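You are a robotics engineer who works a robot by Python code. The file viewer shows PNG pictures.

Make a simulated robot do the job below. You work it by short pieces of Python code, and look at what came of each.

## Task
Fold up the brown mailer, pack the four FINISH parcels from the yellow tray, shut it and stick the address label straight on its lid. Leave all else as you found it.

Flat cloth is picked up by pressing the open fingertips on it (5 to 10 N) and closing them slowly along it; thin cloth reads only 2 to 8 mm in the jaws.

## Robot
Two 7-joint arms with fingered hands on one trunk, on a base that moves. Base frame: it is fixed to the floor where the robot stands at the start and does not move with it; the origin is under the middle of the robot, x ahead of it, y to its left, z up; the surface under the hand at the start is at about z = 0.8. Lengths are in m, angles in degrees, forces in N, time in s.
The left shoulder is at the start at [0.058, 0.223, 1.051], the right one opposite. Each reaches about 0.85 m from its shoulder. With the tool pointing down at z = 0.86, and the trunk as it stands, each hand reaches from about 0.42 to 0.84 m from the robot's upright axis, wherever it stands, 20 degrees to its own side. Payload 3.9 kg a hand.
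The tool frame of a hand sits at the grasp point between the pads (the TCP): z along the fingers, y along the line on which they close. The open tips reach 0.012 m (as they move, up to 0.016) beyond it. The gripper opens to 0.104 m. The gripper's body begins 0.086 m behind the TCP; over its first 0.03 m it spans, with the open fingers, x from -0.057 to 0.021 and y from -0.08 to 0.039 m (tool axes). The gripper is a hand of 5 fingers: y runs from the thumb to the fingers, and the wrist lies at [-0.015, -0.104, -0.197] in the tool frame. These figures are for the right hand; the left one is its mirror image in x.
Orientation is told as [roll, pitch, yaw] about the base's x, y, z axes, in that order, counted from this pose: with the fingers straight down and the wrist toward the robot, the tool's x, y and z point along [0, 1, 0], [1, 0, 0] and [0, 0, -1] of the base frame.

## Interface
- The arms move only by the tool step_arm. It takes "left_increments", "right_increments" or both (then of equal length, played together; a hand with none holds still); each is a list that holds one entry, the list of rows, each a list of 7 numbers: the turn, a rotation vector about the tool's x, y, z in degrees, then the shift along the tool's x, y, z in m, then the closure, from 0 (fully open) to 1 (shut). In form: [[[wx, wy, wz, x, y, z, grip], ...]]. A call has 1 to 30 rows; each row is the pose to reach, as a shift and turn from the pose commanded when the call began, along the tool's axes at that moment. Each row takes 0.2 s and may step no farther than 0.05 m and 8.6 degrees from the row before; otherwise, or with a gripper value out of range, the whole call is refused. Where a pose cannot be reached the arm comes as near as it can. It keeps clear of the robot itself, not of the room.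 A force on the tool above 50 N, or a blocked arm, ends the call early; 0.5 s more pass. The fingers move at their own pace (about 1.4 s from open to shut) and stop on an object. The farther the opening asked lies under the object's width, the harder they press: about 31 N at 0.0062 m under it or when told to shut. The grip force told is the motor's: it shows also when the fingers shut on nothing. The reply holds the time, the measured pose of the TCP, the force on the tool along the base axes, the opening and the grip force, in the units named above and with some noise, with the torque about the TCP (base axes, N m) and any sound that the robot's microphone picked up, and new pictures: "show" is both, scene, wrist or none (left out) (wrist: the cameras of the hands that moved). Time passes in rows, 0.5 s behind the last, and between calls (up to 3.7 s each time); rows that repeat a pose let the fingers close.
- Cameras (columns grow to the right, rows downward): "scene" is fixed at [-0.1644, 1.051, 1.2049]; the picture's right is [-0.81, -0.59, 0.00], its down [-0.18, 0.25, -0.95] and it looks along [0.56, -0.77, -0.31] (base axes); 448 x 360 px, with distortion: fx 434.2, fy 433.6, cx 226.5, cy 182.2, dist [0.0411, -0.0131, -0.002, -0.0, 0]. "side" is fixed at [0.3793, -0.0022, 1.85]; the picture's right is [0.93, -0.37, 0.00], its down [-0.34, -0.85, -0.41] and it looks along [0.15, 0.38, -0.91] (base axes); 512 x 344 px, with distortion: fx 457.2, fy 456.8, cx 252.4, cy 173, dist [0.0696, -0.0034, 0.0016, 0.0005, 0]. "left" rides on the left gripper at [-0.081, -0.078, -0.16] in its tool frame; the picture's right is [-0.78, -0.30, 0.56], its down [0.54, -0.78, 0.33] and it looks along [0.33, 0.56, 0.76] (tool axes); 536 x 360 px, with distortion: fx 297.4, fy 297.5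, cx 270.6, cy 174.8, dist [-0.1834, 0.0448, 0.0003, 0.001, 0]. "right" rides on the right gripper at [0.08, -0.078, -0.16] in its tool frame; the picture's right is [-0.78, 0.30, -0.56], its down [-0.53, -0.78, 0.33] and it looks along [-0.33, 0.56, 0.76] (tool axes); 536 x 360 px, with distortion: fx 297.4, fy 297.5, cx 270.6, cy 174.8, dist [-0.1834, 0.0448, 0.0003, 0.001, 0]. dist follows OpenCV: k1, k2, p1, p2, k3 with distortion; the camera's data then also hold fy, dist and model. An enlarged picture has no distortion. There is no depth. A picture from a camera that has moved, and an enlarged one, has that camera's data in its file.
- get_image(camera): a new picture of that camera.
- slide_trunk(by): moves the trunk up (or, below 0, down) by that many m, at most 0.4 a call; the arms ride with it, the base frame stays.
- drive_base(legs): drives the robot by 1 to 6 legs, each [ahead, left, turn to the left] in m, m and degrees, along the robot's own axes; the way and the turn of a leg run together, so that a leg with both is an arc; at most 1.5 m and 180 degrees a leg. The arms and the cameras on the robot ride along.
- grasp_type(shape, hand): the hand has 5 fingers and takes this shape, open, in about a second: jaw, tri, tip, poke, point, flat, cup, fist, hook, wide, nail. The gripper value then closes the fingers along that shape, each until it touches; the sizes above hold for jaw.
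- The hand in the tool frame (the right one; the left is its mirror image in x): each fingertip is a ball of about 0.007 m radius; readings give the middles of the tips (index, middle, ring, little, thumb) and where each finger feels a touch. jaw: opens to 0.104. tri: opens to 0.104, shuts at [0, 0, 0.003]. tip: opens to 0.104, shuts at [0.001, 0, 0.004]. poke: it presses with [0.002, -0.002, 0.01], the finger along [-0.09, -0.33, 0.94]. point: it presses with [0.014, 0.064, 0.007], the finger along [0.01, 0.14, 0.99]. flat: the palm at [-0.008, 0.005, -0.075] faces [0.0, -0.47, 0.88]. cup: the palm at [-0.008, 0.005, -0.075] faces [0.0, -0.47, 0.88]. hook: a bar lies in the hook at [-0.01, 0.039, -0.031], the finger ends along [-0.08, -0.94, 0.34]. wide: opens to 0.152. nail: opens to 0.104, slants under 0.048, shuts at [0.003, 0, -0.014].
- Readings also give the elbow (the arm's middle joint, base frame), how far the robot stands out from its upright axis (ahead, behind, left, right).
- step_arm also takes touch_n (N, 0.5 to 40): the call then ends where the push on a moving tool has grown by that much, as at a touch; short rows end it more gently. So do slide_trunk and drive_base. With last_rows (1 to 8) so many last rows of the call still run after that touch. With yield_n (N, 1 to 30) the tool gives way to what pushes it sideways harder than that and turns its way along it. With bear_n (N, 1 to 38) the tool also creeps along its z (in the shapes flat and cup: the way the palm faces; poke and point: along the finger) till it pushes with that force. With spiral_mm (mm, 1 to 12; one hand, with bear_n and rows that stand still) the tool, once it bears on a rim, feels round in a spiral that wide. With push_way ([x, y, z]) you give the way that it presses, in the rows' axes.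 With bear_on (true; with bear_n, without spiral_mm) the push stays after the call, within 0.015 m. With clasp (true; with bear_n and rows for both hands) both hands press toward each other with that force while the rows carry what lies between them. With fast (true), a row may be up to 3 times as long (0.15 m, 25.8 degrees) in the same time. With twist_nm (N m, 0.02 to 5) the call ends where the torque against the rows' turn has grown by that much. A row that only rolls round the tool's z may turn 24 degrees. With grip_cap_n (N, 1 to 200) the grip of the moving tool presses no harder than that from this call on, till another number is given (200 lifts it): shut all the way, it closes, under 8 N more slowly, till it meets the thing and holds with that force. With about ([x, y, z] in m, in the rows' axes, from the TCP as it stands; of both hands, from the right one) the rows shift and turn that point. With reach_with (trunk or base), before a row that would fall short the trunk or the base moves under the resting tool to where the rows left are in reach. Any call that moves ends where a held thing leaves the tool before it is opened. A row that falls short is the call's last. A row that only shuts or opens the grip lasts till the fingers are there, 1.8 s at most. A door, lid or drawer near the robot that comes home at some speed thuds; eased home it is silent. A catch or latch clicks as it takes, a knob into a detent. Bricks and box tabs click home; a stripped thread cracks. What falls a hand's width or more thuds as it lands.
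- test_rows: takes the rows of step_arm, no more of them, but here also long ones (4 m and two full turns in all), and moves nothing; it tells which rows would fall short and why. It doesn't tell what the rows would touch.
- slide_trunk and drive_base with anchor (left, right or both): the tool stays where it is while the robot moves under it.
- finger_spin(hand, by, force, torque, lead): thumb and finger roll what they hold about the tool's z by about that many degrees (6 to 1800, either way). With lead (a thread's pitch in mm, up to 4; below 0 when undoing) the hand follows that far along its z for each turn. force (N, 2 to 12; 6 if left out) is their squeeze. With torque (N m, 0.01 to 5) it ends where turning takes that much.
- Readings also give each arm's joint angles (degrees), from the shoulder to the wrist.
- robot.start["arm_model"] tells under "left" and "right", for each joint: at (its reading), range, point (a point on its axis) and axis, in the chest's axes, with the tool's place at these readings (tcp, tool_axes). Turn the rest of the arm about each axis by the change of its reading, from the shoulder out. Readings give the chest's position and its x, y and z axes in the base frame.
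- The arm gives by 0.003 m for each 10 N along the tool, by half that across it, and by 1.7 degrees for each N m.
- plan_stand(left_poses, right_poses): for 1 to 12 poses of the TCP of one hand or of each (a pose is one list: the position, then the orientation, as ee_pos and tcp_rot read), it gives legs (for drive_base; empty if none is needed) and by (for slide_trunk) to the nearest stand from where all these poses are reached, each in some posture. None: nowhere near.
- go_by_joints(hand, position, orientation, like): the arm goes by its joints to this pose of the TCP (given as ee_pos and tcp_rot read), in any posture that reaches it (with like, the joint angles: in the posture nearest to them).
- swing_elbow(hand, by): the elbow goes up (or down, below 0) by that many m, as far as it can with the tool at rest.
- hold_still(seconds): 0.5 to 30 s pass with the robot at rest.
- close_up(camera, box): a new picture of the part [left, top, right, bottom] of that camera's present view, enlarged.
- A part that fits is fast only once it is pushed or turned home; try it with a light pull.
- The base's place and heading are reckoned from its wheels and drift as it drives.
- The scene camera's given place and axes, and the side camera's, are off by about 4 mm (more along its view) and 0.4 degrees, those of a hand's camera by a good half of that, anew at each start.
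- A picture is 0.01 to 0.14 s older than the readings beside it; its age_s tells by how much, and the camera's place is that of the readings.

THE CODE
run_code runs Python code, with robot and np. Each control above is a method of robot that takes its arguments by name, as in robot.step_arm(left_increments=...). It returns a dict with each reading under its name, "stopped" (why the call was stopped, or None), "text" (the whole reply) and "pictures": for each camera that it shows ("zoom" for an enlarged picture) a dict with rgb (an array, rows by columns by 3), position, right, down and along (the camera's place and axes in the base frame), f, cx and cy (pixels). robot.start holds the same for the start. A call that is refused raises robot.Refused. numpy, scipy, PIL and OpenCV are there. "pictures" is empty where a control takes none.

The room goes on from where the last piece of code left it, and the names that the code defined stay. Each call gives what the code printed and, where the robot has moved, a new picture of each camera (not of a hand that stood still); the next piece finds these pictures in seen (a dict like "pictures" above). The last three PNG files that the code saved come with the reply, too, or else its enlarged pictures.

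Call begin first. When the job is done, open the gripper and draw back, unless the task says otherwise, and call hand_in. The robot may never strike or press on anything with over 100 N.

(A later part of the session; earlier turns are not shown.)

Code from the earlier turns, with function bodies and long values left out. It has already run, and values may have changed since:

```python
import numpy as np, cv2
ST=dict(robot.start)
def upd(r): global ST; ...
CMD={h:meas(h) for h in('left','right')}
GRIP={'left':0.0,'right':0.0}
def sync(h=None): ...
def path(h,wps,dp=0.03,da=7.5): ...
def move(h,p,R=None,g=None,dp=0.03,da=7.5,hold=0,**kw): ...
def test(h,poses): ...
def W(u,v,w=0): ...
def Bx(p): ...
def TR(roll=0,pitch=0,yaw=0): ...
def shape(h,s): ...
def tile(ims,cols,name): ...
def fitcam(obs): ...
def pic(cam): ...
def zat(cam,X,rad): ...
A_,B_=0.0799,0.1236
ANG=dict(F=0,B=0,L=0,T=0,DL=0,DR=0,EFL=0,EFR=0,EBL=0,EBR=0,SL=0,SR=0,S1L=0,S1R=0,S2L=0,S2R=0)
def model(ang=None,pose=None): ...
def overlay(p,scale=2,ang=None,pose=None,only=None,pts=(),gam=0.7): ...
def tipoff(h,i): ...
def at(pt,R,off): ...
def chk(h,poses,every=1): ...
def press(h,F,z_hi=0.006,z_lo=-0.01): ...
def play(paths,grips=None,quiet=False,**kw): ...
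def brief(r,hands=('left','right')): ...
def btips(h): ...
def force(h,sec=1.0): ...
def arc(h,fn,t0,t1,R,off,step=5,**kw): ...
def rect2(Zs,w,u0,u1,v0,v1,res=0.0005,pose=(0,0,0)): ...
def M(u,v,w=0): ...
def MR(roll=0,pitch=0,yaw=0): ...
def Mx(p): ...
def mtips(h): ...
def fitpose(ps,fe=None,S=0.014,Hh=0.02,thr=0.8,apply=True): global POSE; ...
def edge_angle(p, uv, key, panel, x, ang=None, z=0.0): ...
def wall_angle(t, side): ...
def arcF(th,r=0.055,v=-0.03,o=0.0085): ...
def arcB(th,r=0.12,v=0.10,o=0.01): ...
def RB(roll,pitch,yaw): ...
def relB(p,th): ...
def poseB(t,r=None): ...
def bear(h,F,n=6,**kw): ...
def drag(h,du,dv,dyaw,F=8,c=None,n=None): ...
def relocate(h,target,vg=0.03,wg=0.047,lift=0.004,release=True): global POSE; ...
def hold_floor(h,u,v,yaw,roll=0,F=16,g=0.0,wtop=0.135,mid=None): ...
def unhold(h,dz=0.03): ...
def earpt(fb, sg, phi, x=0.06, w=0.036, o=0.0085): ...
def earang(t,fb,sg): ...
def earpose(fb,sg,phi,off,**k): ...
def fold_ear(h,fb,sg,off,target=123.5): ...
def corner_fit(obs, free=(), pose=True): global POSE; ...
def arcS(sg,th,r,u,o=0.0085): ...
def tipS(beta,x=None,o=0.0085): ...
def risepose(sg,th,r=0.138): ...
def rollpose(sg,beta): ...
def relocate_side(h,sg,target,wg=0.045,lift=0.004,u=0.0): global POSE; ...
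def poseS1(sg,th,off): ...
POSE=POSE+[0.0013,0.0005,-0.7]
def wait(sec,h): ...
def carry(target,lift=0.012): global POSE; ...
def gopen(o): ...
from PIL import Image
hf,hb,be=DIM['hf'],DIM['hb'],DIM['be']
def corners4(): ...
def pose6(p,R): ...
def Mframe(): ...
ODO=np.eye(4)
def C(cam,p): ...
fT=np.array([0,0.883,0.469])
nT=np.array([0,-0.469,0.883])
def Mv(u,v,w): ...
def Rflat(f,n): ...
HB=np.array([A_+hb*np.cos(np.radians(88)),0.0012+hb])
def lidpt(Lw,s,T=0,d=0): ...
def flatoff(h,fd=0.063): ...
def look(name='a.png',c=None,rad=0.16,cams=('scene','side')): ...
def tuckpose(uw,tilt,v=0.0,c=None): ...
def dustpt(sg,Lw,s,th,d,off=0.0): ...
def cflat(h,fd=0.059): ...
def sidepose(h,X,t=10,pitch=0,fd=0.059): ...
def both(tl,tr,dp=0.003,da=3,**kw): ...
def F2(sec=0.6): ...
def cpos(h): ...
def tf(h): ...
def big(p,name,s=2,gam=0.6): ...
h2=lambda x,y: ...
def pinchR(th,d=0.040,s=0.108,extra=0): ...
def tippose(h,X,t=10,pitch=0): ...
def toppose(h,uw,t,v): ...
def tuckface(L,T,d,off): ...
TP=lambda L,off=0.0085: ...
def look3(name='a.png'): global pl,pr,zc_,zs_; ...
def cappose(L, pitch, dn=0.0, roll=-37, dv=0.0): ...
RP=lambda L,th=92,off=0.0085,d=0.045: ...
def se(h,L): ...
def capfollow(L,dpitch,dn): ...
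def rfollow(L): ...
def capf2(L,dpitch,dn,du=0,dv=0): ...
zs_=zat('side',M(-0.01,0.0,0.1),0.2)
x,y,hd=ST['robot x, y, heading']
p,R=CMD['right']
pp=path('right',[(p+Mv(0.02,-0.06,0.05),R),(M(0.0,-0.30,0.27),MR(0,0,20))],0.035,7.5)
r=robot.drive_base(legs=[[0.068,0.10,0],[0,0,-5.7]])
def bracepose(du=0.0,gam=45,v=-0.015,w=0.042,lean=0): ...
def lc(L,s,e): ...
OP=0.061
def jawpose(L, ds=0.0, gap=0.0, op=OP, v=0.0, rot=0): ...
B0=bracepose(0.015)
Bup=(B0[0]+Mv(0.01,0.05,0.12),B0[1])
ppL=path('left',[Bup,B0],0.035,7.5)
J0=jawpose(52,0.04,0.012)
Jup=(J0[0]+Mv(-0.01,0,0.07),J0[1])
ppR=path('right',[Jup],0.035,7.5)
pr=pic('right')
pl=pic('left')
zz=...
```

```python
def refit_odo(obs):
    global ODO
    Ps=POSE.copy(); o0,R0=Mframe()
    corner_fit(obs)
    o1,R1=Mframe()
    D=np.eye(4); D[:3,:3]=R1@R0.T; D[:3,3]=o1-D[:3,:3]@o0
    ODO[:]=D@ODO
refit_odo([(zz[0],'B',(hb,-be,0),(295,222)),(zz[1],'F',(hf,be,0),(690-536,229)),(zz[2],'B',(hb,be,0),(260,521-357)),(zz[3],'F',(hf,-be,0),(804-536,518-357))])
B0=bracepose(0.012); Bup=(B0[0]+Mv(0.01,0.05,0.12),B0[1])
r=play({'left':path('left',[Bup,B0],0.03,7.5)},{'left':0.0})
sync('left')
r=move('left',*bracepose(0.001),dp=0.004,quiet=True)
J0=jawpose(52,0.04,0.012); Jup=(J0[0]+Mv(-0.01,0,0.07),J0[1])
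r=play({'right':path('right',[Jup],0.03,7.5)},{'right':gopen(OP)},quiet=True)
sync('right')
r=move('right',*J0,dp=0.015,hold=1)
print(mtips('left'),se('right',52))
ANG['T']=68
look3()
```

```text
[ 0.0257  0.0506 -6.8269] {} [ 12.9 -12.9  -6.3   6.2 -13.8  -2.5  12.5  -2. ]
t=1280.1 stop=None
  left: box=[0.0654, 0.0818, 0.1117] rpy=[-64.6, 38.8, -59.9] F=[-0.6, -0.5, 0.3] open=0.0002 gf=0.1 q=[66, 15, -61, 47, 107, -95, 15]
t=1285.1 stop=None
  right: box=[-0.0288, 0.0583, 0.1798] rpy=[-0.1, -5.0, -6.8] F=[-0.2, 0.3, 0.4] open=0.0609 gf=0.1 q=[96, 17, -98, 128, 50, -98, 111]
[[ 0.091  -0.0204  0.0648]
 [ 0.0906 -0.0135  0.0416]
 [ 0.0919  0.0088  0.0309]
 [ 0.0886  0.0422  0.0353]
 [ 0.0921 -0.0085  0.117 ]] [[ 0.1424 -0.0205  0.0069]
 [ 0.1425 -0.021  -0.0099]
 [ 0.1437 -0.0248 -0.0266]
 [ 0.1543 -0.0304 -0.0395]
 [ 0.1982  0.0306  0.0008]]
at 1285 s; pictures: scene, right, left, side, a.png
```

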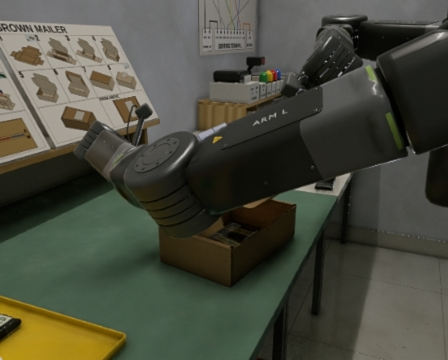

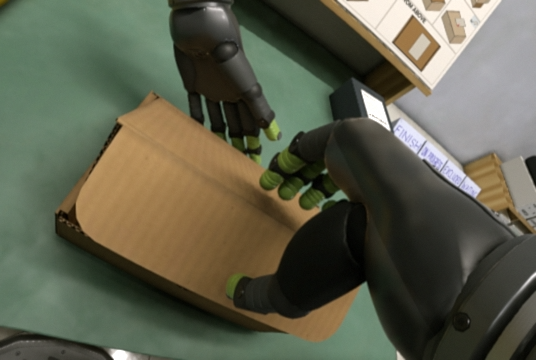

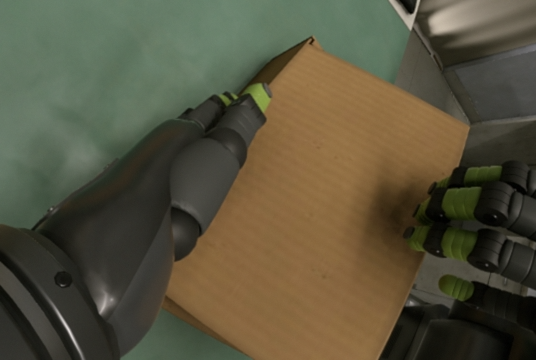

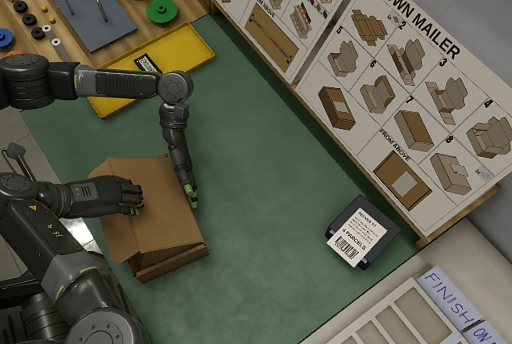

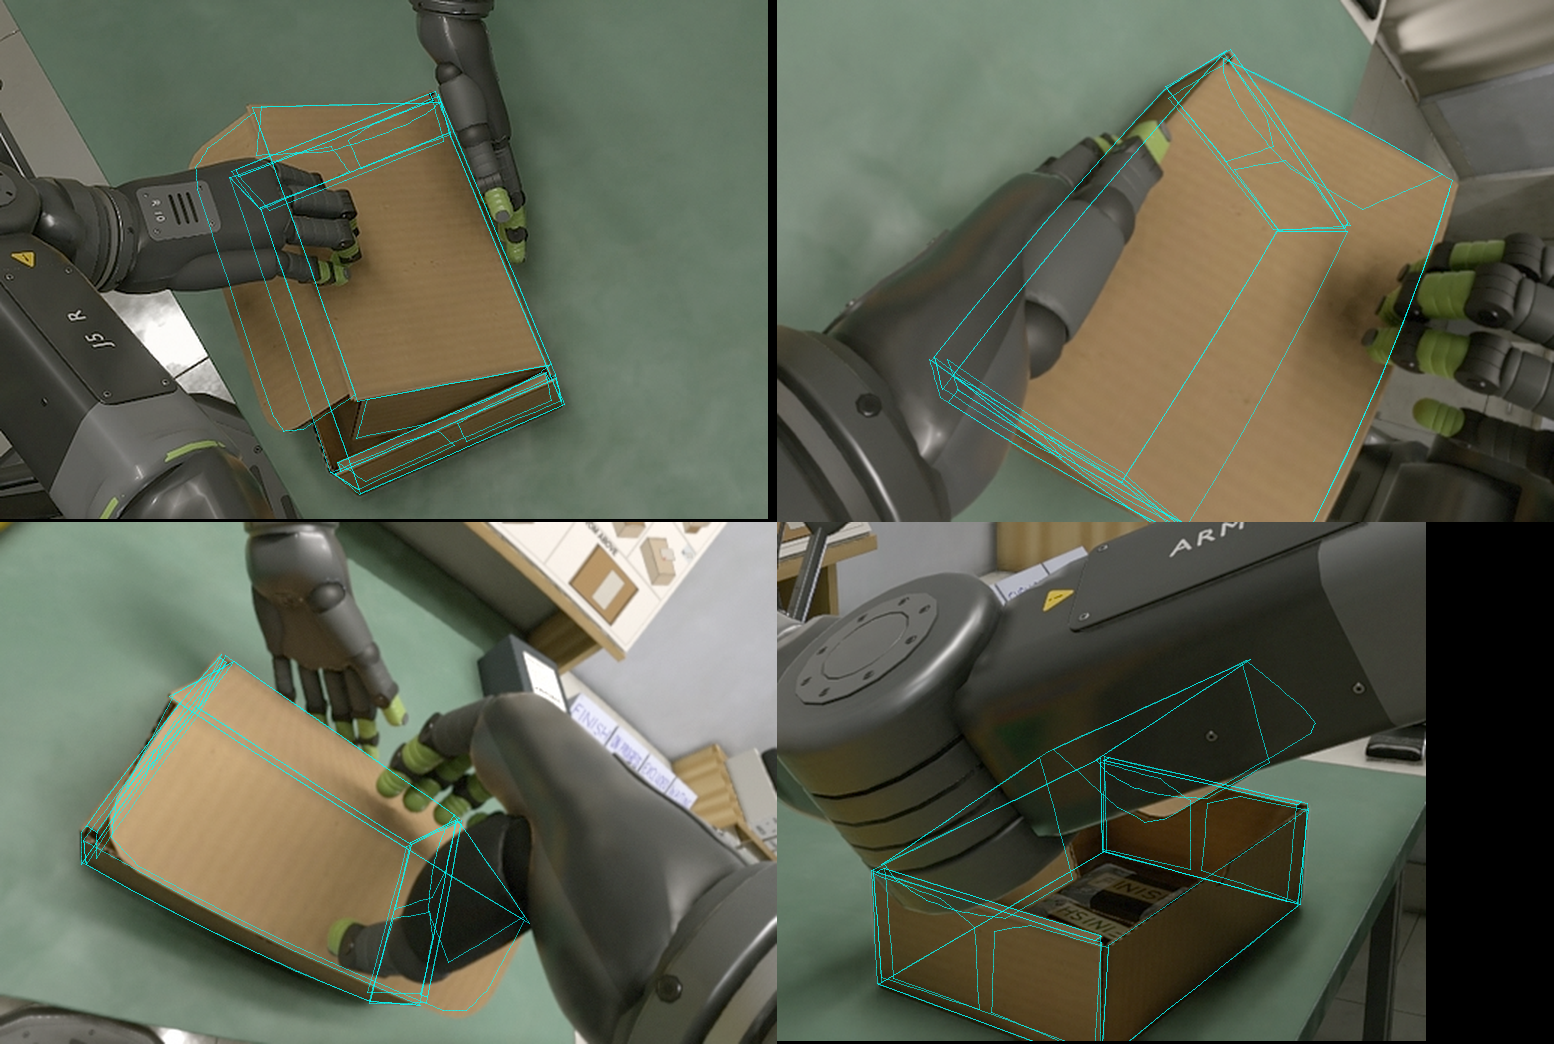

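```python
r=play({'right':path('right',[jawpose(52,0.03,0.003),jawpose(53,0.015,0.002),jawpose(54,0.0,0.001),jawpose(55,-0.008,0.0)],0.003,3)},{'right':gopen(OP)})
print(F2(0.5),tf('left'),ST['right_touch']); print(mtips('left')[:4],se('right',55))
ANG['L']=57; ANG['T']=98
look3()
```

```text
# ['right_touch: [[0.0056, 0.0327, 0.0077], [-0.0118, 0.035, 0.0104], -, -, [0.0001, -0.0339, 0.0068]]']
t=1289.6 stop=None
  right: box=[-0.0015, 0.0558, 0.1367] rpy=[-0.2, -8.1, -6.7] F=[-3.0, 0.2, 3.2] open=0.063 gf=0.0 q=[91, 17, -104, 123, 40, -94, 110]
{'left': array([ 2.2, -0.1,  0.3]), 'right': array([-2.5,  0. ,  2.3])} [0.073, 0.084, 0.074, None, None] [[0.0061, 0.0314, 0.0081], [-0.011, 0.034, 0.0096], [-0.0283, 0.0287, 0.0041], None, [-0.0001, -0.0341, 0.0052]]
[[ 0.0928 -0.022   0.065 ]
 [ 0.0929 -0.0138  0.0413]
 [ 0.0935  0.0077  0.0315]
 [ 0.0938  0.0414  0.0336]] [[ 0.0949 -0.0084  0.008 ]
 [ 0.0943 -0.0092 -0.0095]
 [ 0.1    -0.0088 -0.0263]
 [ 0.1083 -0.0184 -0.0403]
 [ 0.1501  0.0427  0.0029]]
at 1290 s; pictures: scene, right, left, side, a.png
```

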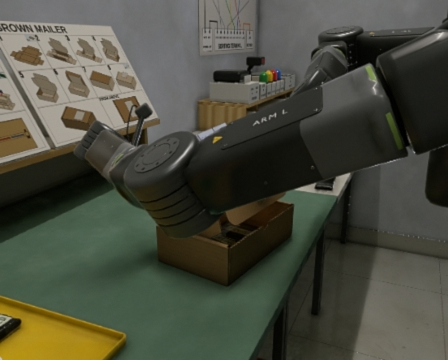

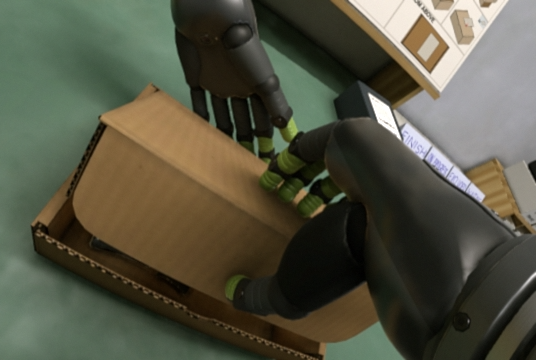

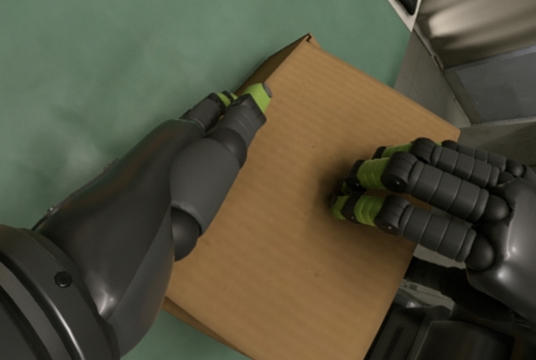

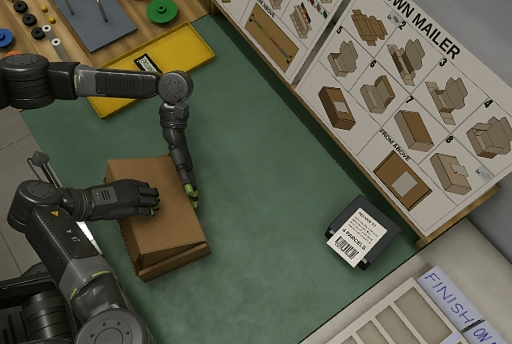

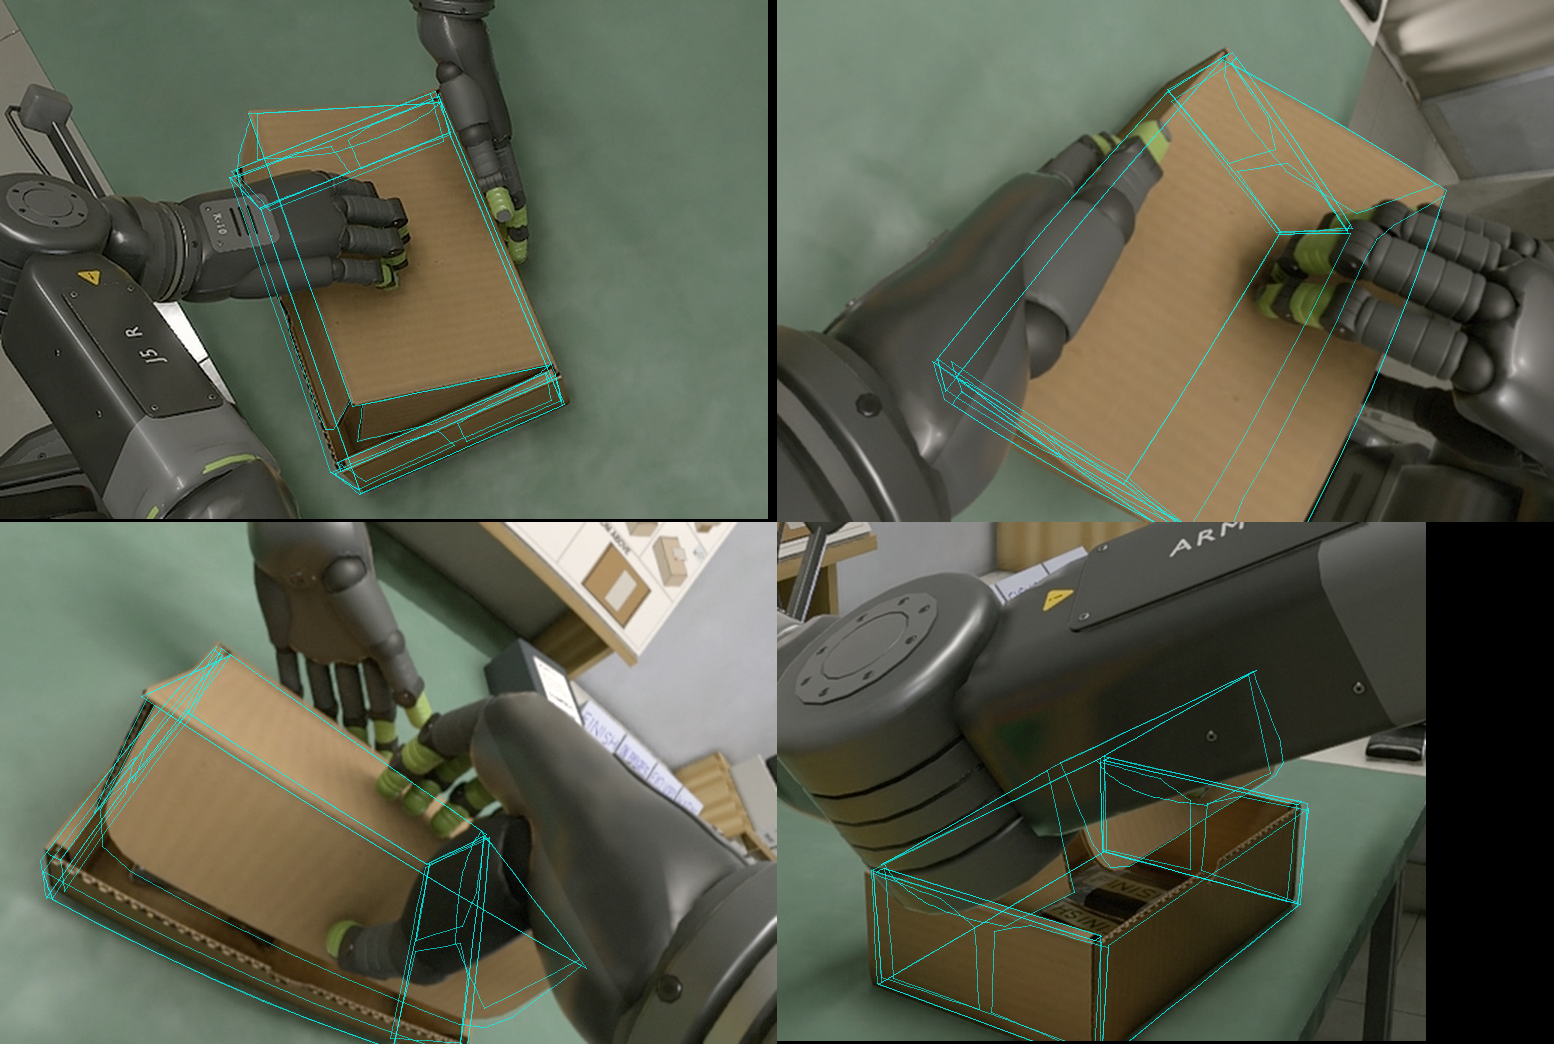

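```python
r=play({'right':path('right',[jawpose(59,-0.0075,0.0),jawpose(64,-0.0075,-0.001)],0.003,3)},{'right':gopen(OP)})
print(F2(0.5),ST['right_touch']); print(se('right',64))
zz=[zat('scene',M(-0.075,0.08,0.08),0.06),zat('side',M(-0.075,-0.1,0.08),0.05),zat('right',M(-0.075,0.08,0.08),0.06)]
def sharp(zz,name,cols=2,size=(700,480),gam=0.55):
    tile([Image.fromarray(((z_['rgb']/255.)**gam*255).astype('uint8')).resize(size) for z_ in zz],cols,name)
sharp(zz,'a.png')
```

```text
# ['right_touch: [[0.0063, 0.0323, 0.008], [-0.0107, 0.0323, 0.0083], [-0.0283, 0.0278, 0.0048], -, [-0.0002, -0.0356, 0.0064]]']
t=1292.2 stop=None
  right: box=[-0.0098, 0.0567, 0.1165] rpy=[-0.2, -17.2, -6.7] F=[-2.2, 0.5, 2.7] open=0.0606 gf=0.7 q=[89, 13, -111, 126, 26, -101, 118]
{'left': array([ 1.1,  0.5, -0.1]), 'right': array([-1.7, -0.3,  2.8])} [[0.0057, 0.0328, 0.0085], None, [-0.0284, 0.0276, 0.0046], None, [0.0, -0.037, 0.0067]]
[[ 0.0949 -0.007   0.0077]
 [ 0.0953 -0.0069 -0.0086]
 [ 0.1005 -0.0066 -0.026 ]
 [ 0.1089 -0.017  -0.0402]
 [ 0.1536  0.0459  0.002 ]]
at 1293 s; pictures: scene, right, side, a.png
```

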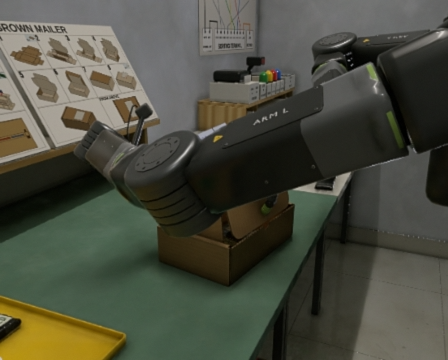

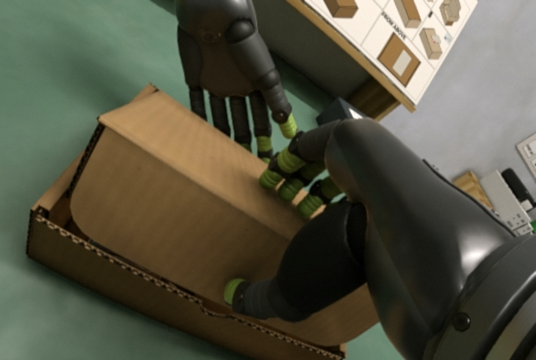

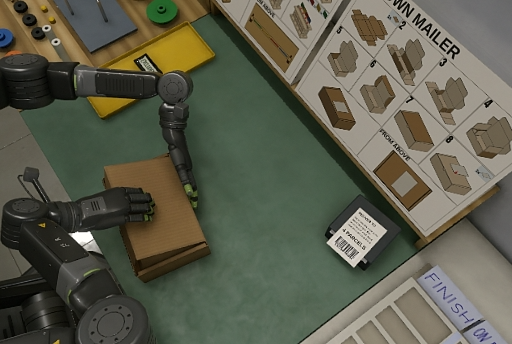

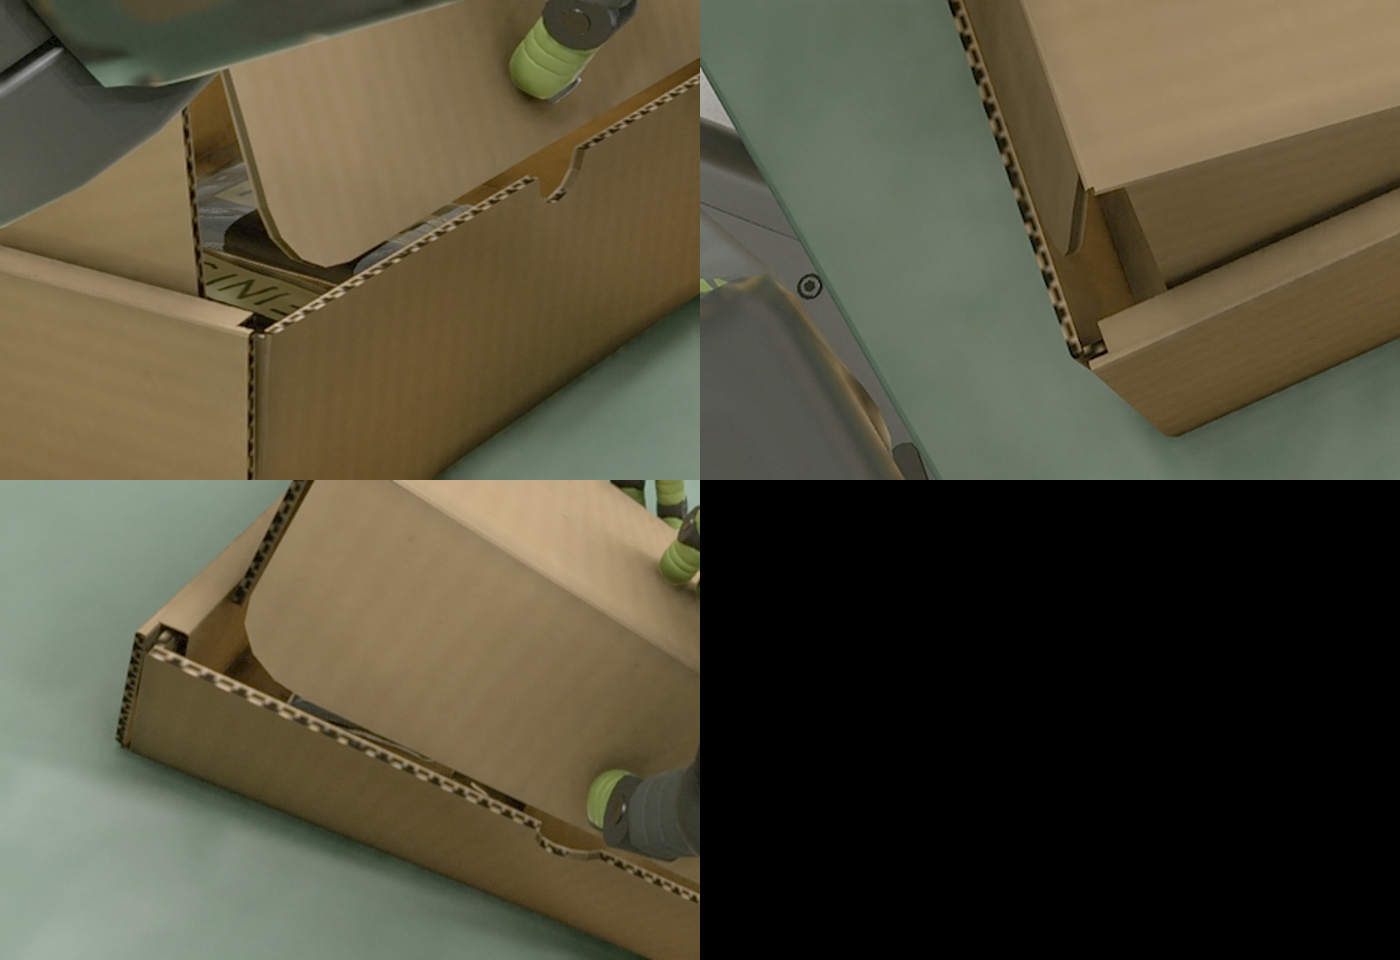

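```python
r=play({'right':path('right',[jawpose(67,-0.008,-0.001),jawpose(71,-0.008,-0.001)],0.002,3)},{'right':gopen(OP)},touch_n=4)
print(F2(0.5),ST['right_touch']); print(se('right',71), mtips('right')[4])
zz=[zat('scene',M(-0.075,0.06,0.08),0.07),zat('side',M(-0.075,-0.1,0.08),0.05),zat('right',M(-0.075,0.06,0.08),0.07)]
sharp(zz,'a.png')
```

```text
# ['right_touch: [[0.0061, 0.0323, 0.0083], [-0.0098, 0.0348, 0.0108], [-0.0279, 0.0279, 0.0052], -, [-0.0001, -0.0342, 0.0058]]']
t=1295.1 stop=None
  right: box=[-0.013, 0.0576, 0.1021] rpy=[-0.3, -24.2, -6.5] F=[-1.4, 0.4, 2.5] open=0.0601 gf=3.9 q=[86, 10, -118, 126, 17, -106, 123]
{'left': array([ 0.9, -0.2, -0.7]), 'right': array([-1. ,  0.3,  2.7])} [[0.0059, 0.0328, 0.0075], [-0.01, 0.0336, 0.0105], [-0.0279, 0.0277, 0.0041], None, [0.0003, -0.0346, 0.0062]]
[[ 0.0955 -0.0078  0.008 ]
 [ 0.0945 -0.0081 -0.0081]
 [ 0.0998 -0.0078 -0.0255]
 [ 0.1089 -0.017  -0.0393]
 [ 0.1509  0.0437  0.0022]] [-0.0744  0.0022  0.0829]
at 1296 s; pictures: scene, right, left, side, a.png
```

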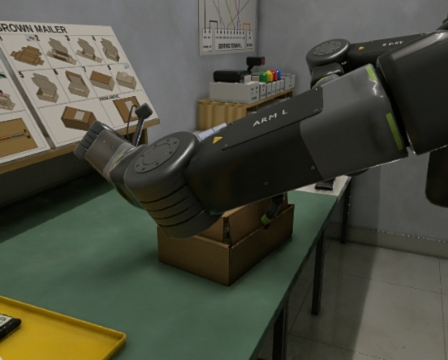

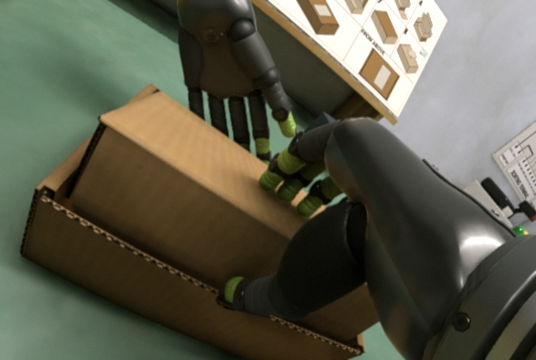

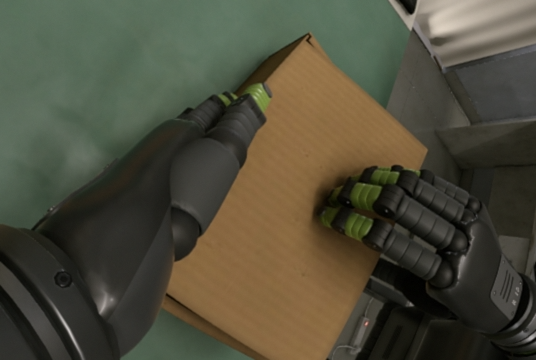

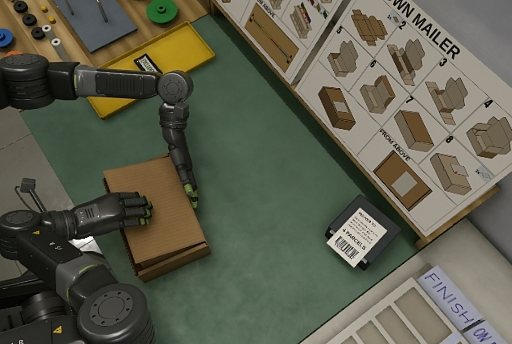

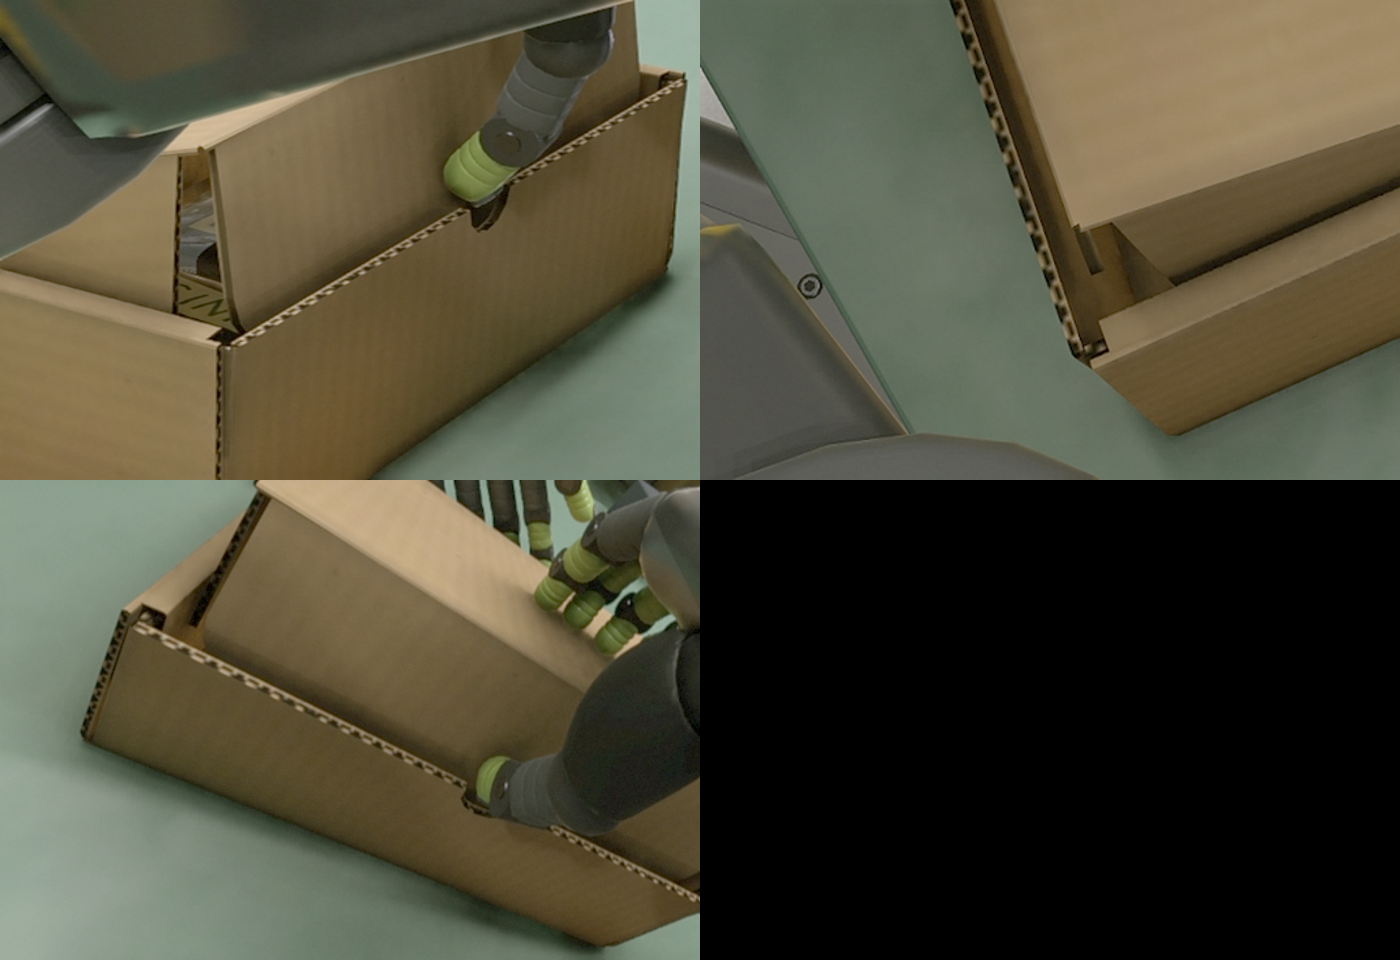

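```python
r=play({'right':path('right',[jawpose(71,0.0,-0.001,rot=-4),jawpose(71.5,0.015,-0.001,rot=-9),jawpose(72,0.028,-0.001,rot=-12)],0.003,2)},{'right':gopen(OP)},quiet=True)
print(F2(0.5),ST['right_touch'],mtips('right')[[0,4]])
for L,rot in ((78,-17),(84,-23),(88,-27)):
    r=play({'right':path('right',[jawpose(L,0.028,-0.001,rot=rot)],0.003,2)},{'right':gopen(OP)},quiet=True,touch_n=6)
    print(L,r['stopped'],F2(0.5),mtips('right')[[0,1,4]].tolist())
zz=[zat('scene',M(0,0.0,0.06),0.15),zat('side',M(0,0,0.08),0.15),pic('right'),pic('left')]
sharp(zz,'a.png')
```

```text
# ['stopped in row 7 (right hand): the held thing left the tool; the commanded pose is now the measured one']
{'left': array([ 0.2, -0.5,  0.2]), 'right': array([-0.2, -0. ,  0.3])} [[0.0059, 0.0328, 0.0075], [-0.01, 0.0336, 0.0105], [-0.0279, 0.0277, 0.0041], None, [0.0003, -0.0346, 0.0062]] [[-0.0128  0.0068  0.1161]
 [-0.0847  0.001   0.0922]]
78 None {'left': array([ 0. , -0.1, -0.1]), 'right': array([ 1. , -0.6,  1.7])} [[-0.0412, 0.0077, 0.1099], [-0.0425, -0.0097, 0.1103], [-0.1147, 0.0017, 0.0919]]
84 None {'left': array([ 0.2, -0. , -0.2]), 'right': array([-0.4, -0.1,  1.9])} [[-0.045, 0.0069, 0.0973], [-0.0448, -0.0101, 0.0965], [-0.1185, 0.001, 0.0793]]
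88 None {'left': array([ 0.5,  0.2, -0.2]), 'right': array([0.2, 0.2, 1. ])} [[-0.0457, 0.0078, 0.0869], [-0.046, -0.0089, 0.0866], [-0.1192, 0.0019, 0.0689]]
at 1305 s; pictures: scene, right, side, a.png
```

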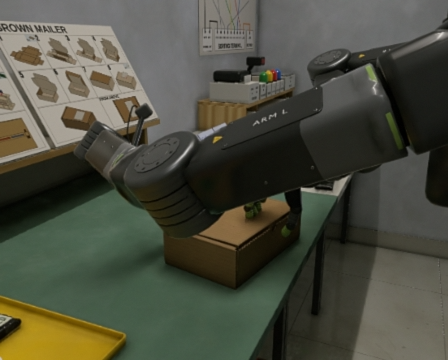

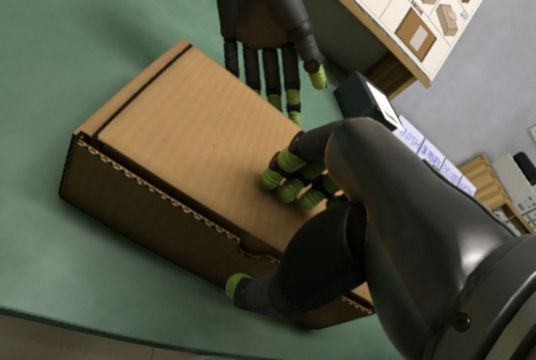

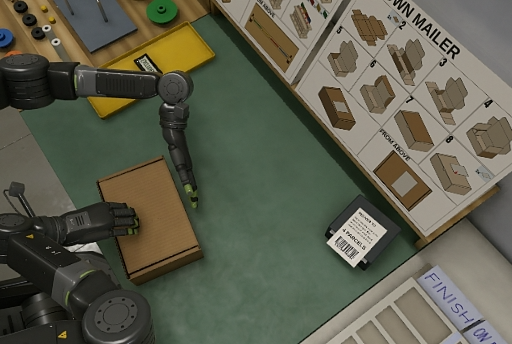

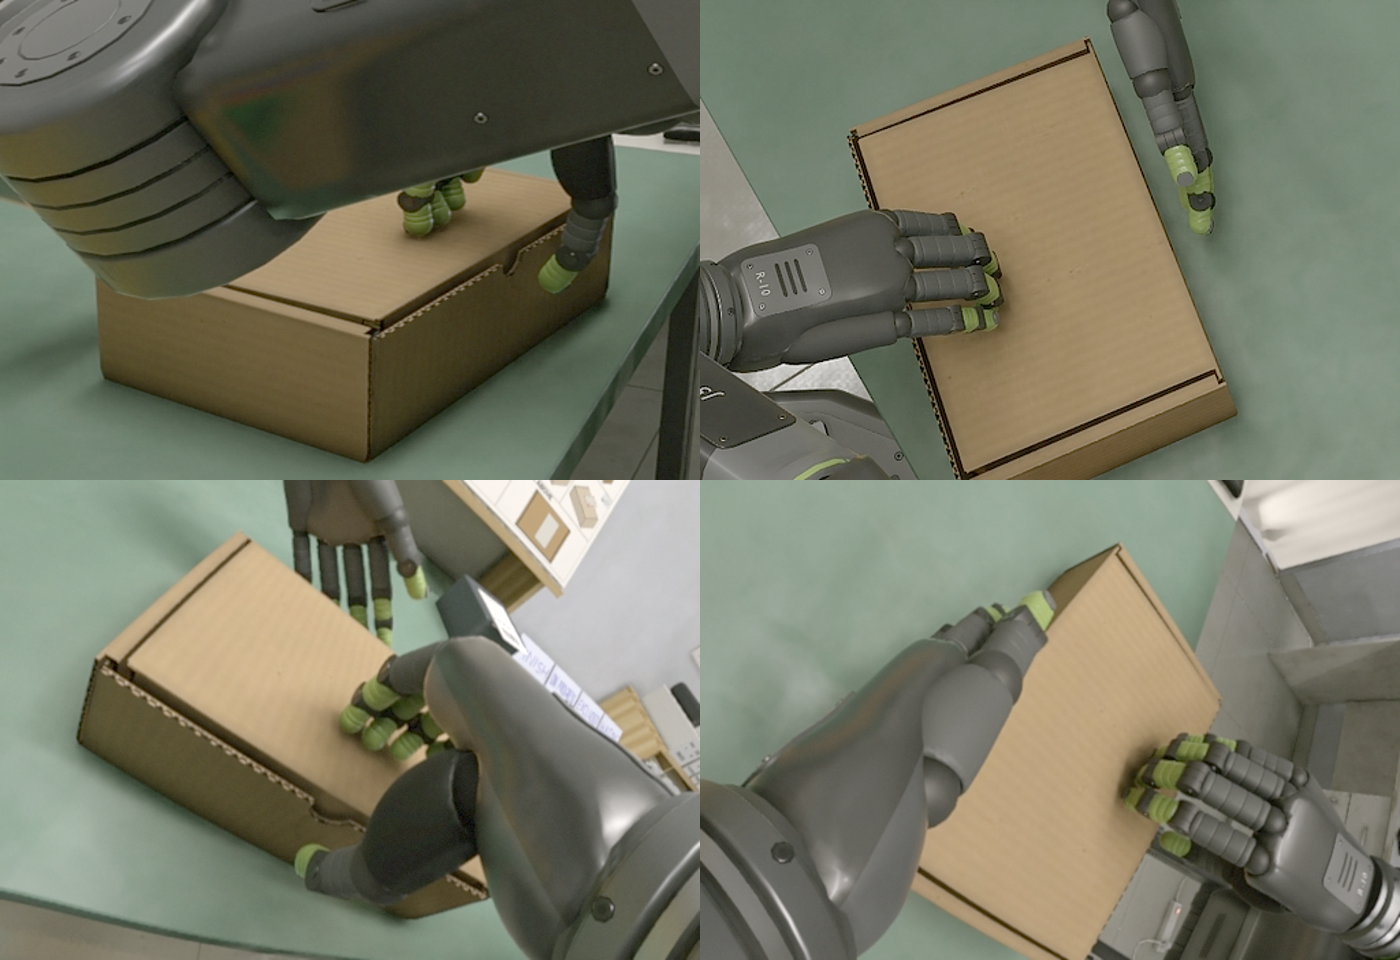

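```python
p,R=CMD['right']
r=move('right',p+[0,0,-0.016],R,dp=0.001,touch_n=8)
print(F2(0.5),mtips('right')[[0,1,2]].tolist()); print([l for l in r['text'].split('\n') if 'sound' in l or 'click' in l])
p,R=CMD['right']
r=move('right',p+[0,0,0.025],R,dp=0.002,quiet=True)
print([l for l in r['text'].split('\n') if 'sound' in l or 'click' in l])
sync('right')
pl_=path('left',[bracepose(0.03,w=0.06),(bracepose(0.03)[0]+Mv(0,0.08,0.16),bracepose(0)[1]),(M(0.0,0.30,0.38),MR(0,-10,-50))],0.03,7.5)
print(test('left',pl_)[:100]); r=play({'left':pl_},{'left':0.0},quiet=True)
pr_=path('right',[(M(-0.03,-0.02,0.2),MR(0,-10,0)),(M(-0.02,-0.2,0.22),MR(0,0,20))],0.03,7.5)
print(test('right',pr_)[:100]); r=play({'right':pr_},{'right':GRIP['right']},quiet=True)
sync()
zc_=zat('scene',M(-0.012,0.0,0.05),0.13); zs_=zat('side',M(-0.012,0,0.07),0.15); pr=pic('right')
big(zc_,'a.png'); big(zs_,'b.png'); big(pr,'c.png')
```

```text
# ['right_touch: [-, [-0.0098, 0.0373, 0.0115], -, -, -]']
t=1308.4 stop=stopped in row 14 (right hand): the force on the tool changed by as mu
  right: box=[-0.0564, 0.062, 0.074] rpy=[0.1, -15.0, -6.8] F=[0.1, -1.0, 3.9] open=0.0606 gf=0.0 q=[82, 10, -115, 128, 22, -106, 123]
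{'left': array([-0.3, -0.3,  0.2]), 'right': array([-0.2, -1. ,  4.2])} [[-0.0459, 0.0074, 0.08], [-0.047, -0.0097, 0.0803], [-0.0466, -0.0269, 0.084]]
[]
[]
every row is in reach
left fingertips at the last pose, as now bent (base frame): [[0.343, 0.621, 1.
every row is in reach
right fingertips at the last pose, as now bent (base frame): [[0.316, 0.21, 1.
at 1319 s; pictures: scene, right, left, side, a.png, b.png, c.png
```

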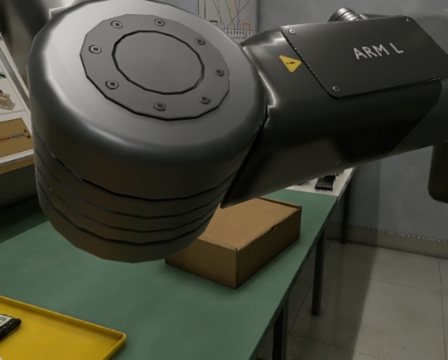

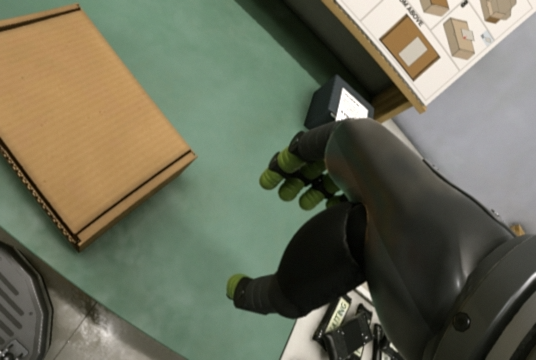

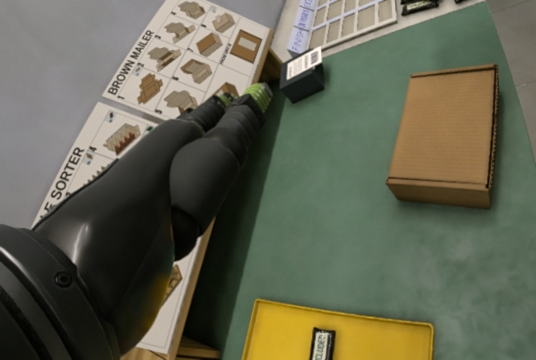

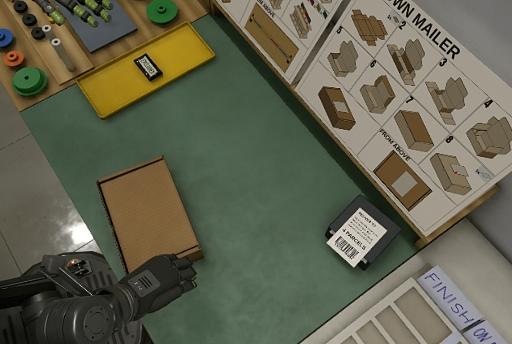

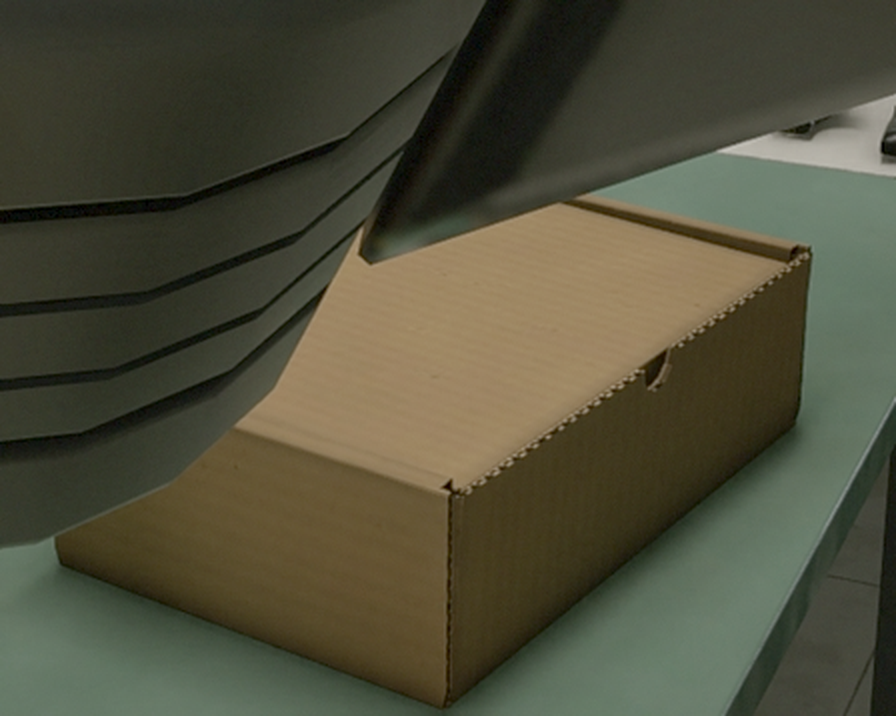

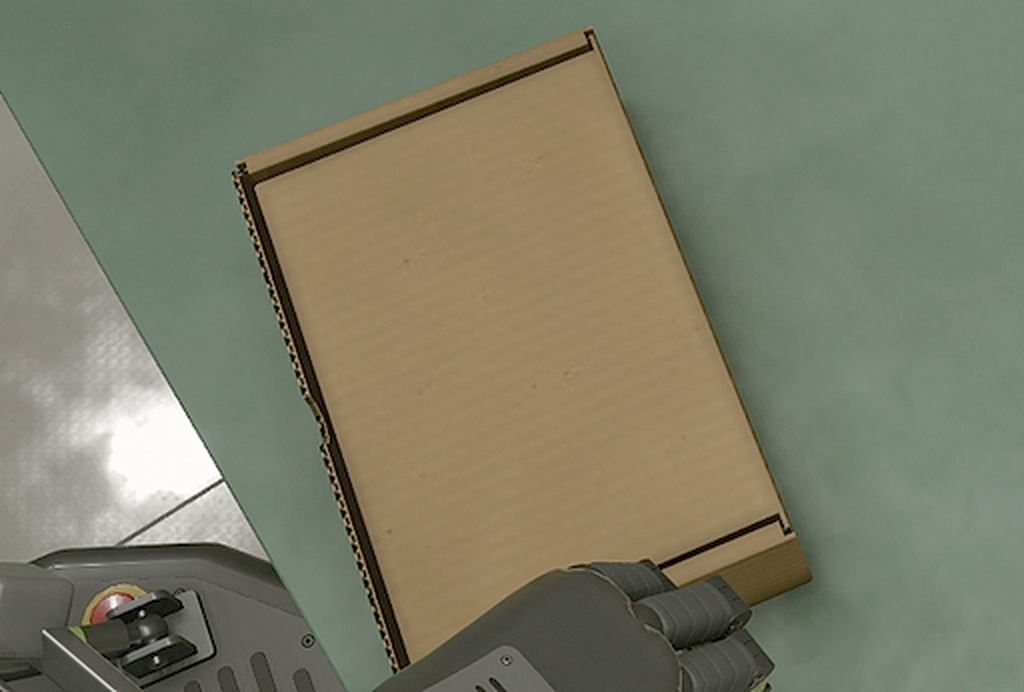

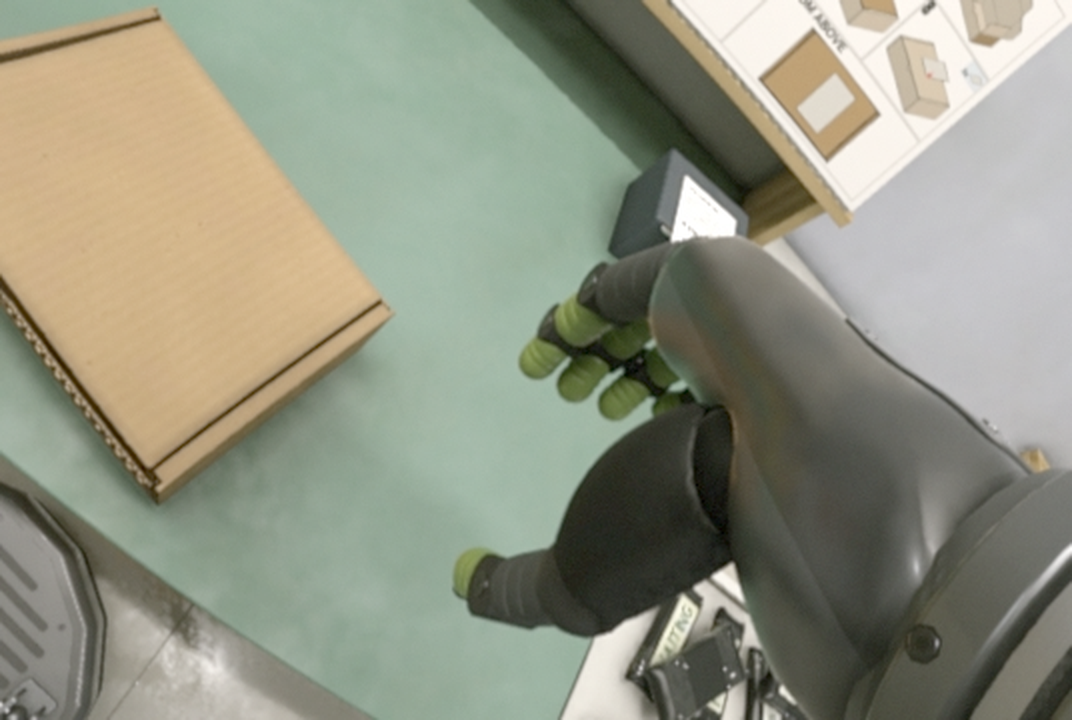

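```python
D0=W(0.39,-0.23,0.06)
pp=path('right',[(W(0.13,-0.30,0.20),TR(0,-20,-10))],0.03,7.5)
print(test('right',pp)[:80]); r=play({'right':pp},{'right':GRIP['right']},quiet=True)
sync('right')
zA=zat('side',D0,0.09); zB=zat('scene',D0,0.09); zC=zat('right',D0,0.09); zD=zat('left',D0,0.09)
sharp([zA,zB,zC,zD],'a.png',size=(760,520),gam=0.8)
print([z_['rgb'].shape for z_ in (zA,zB,zC,zD)])
```

```text
every row is in reach
right fingertips at the last pose, as now bent (base frame
[(346, 512, 3), (358, 448, 3), (357, 536, 3), (357, 536, 3)]
at 1321 s; pictures: scene, right, side, a.png
```

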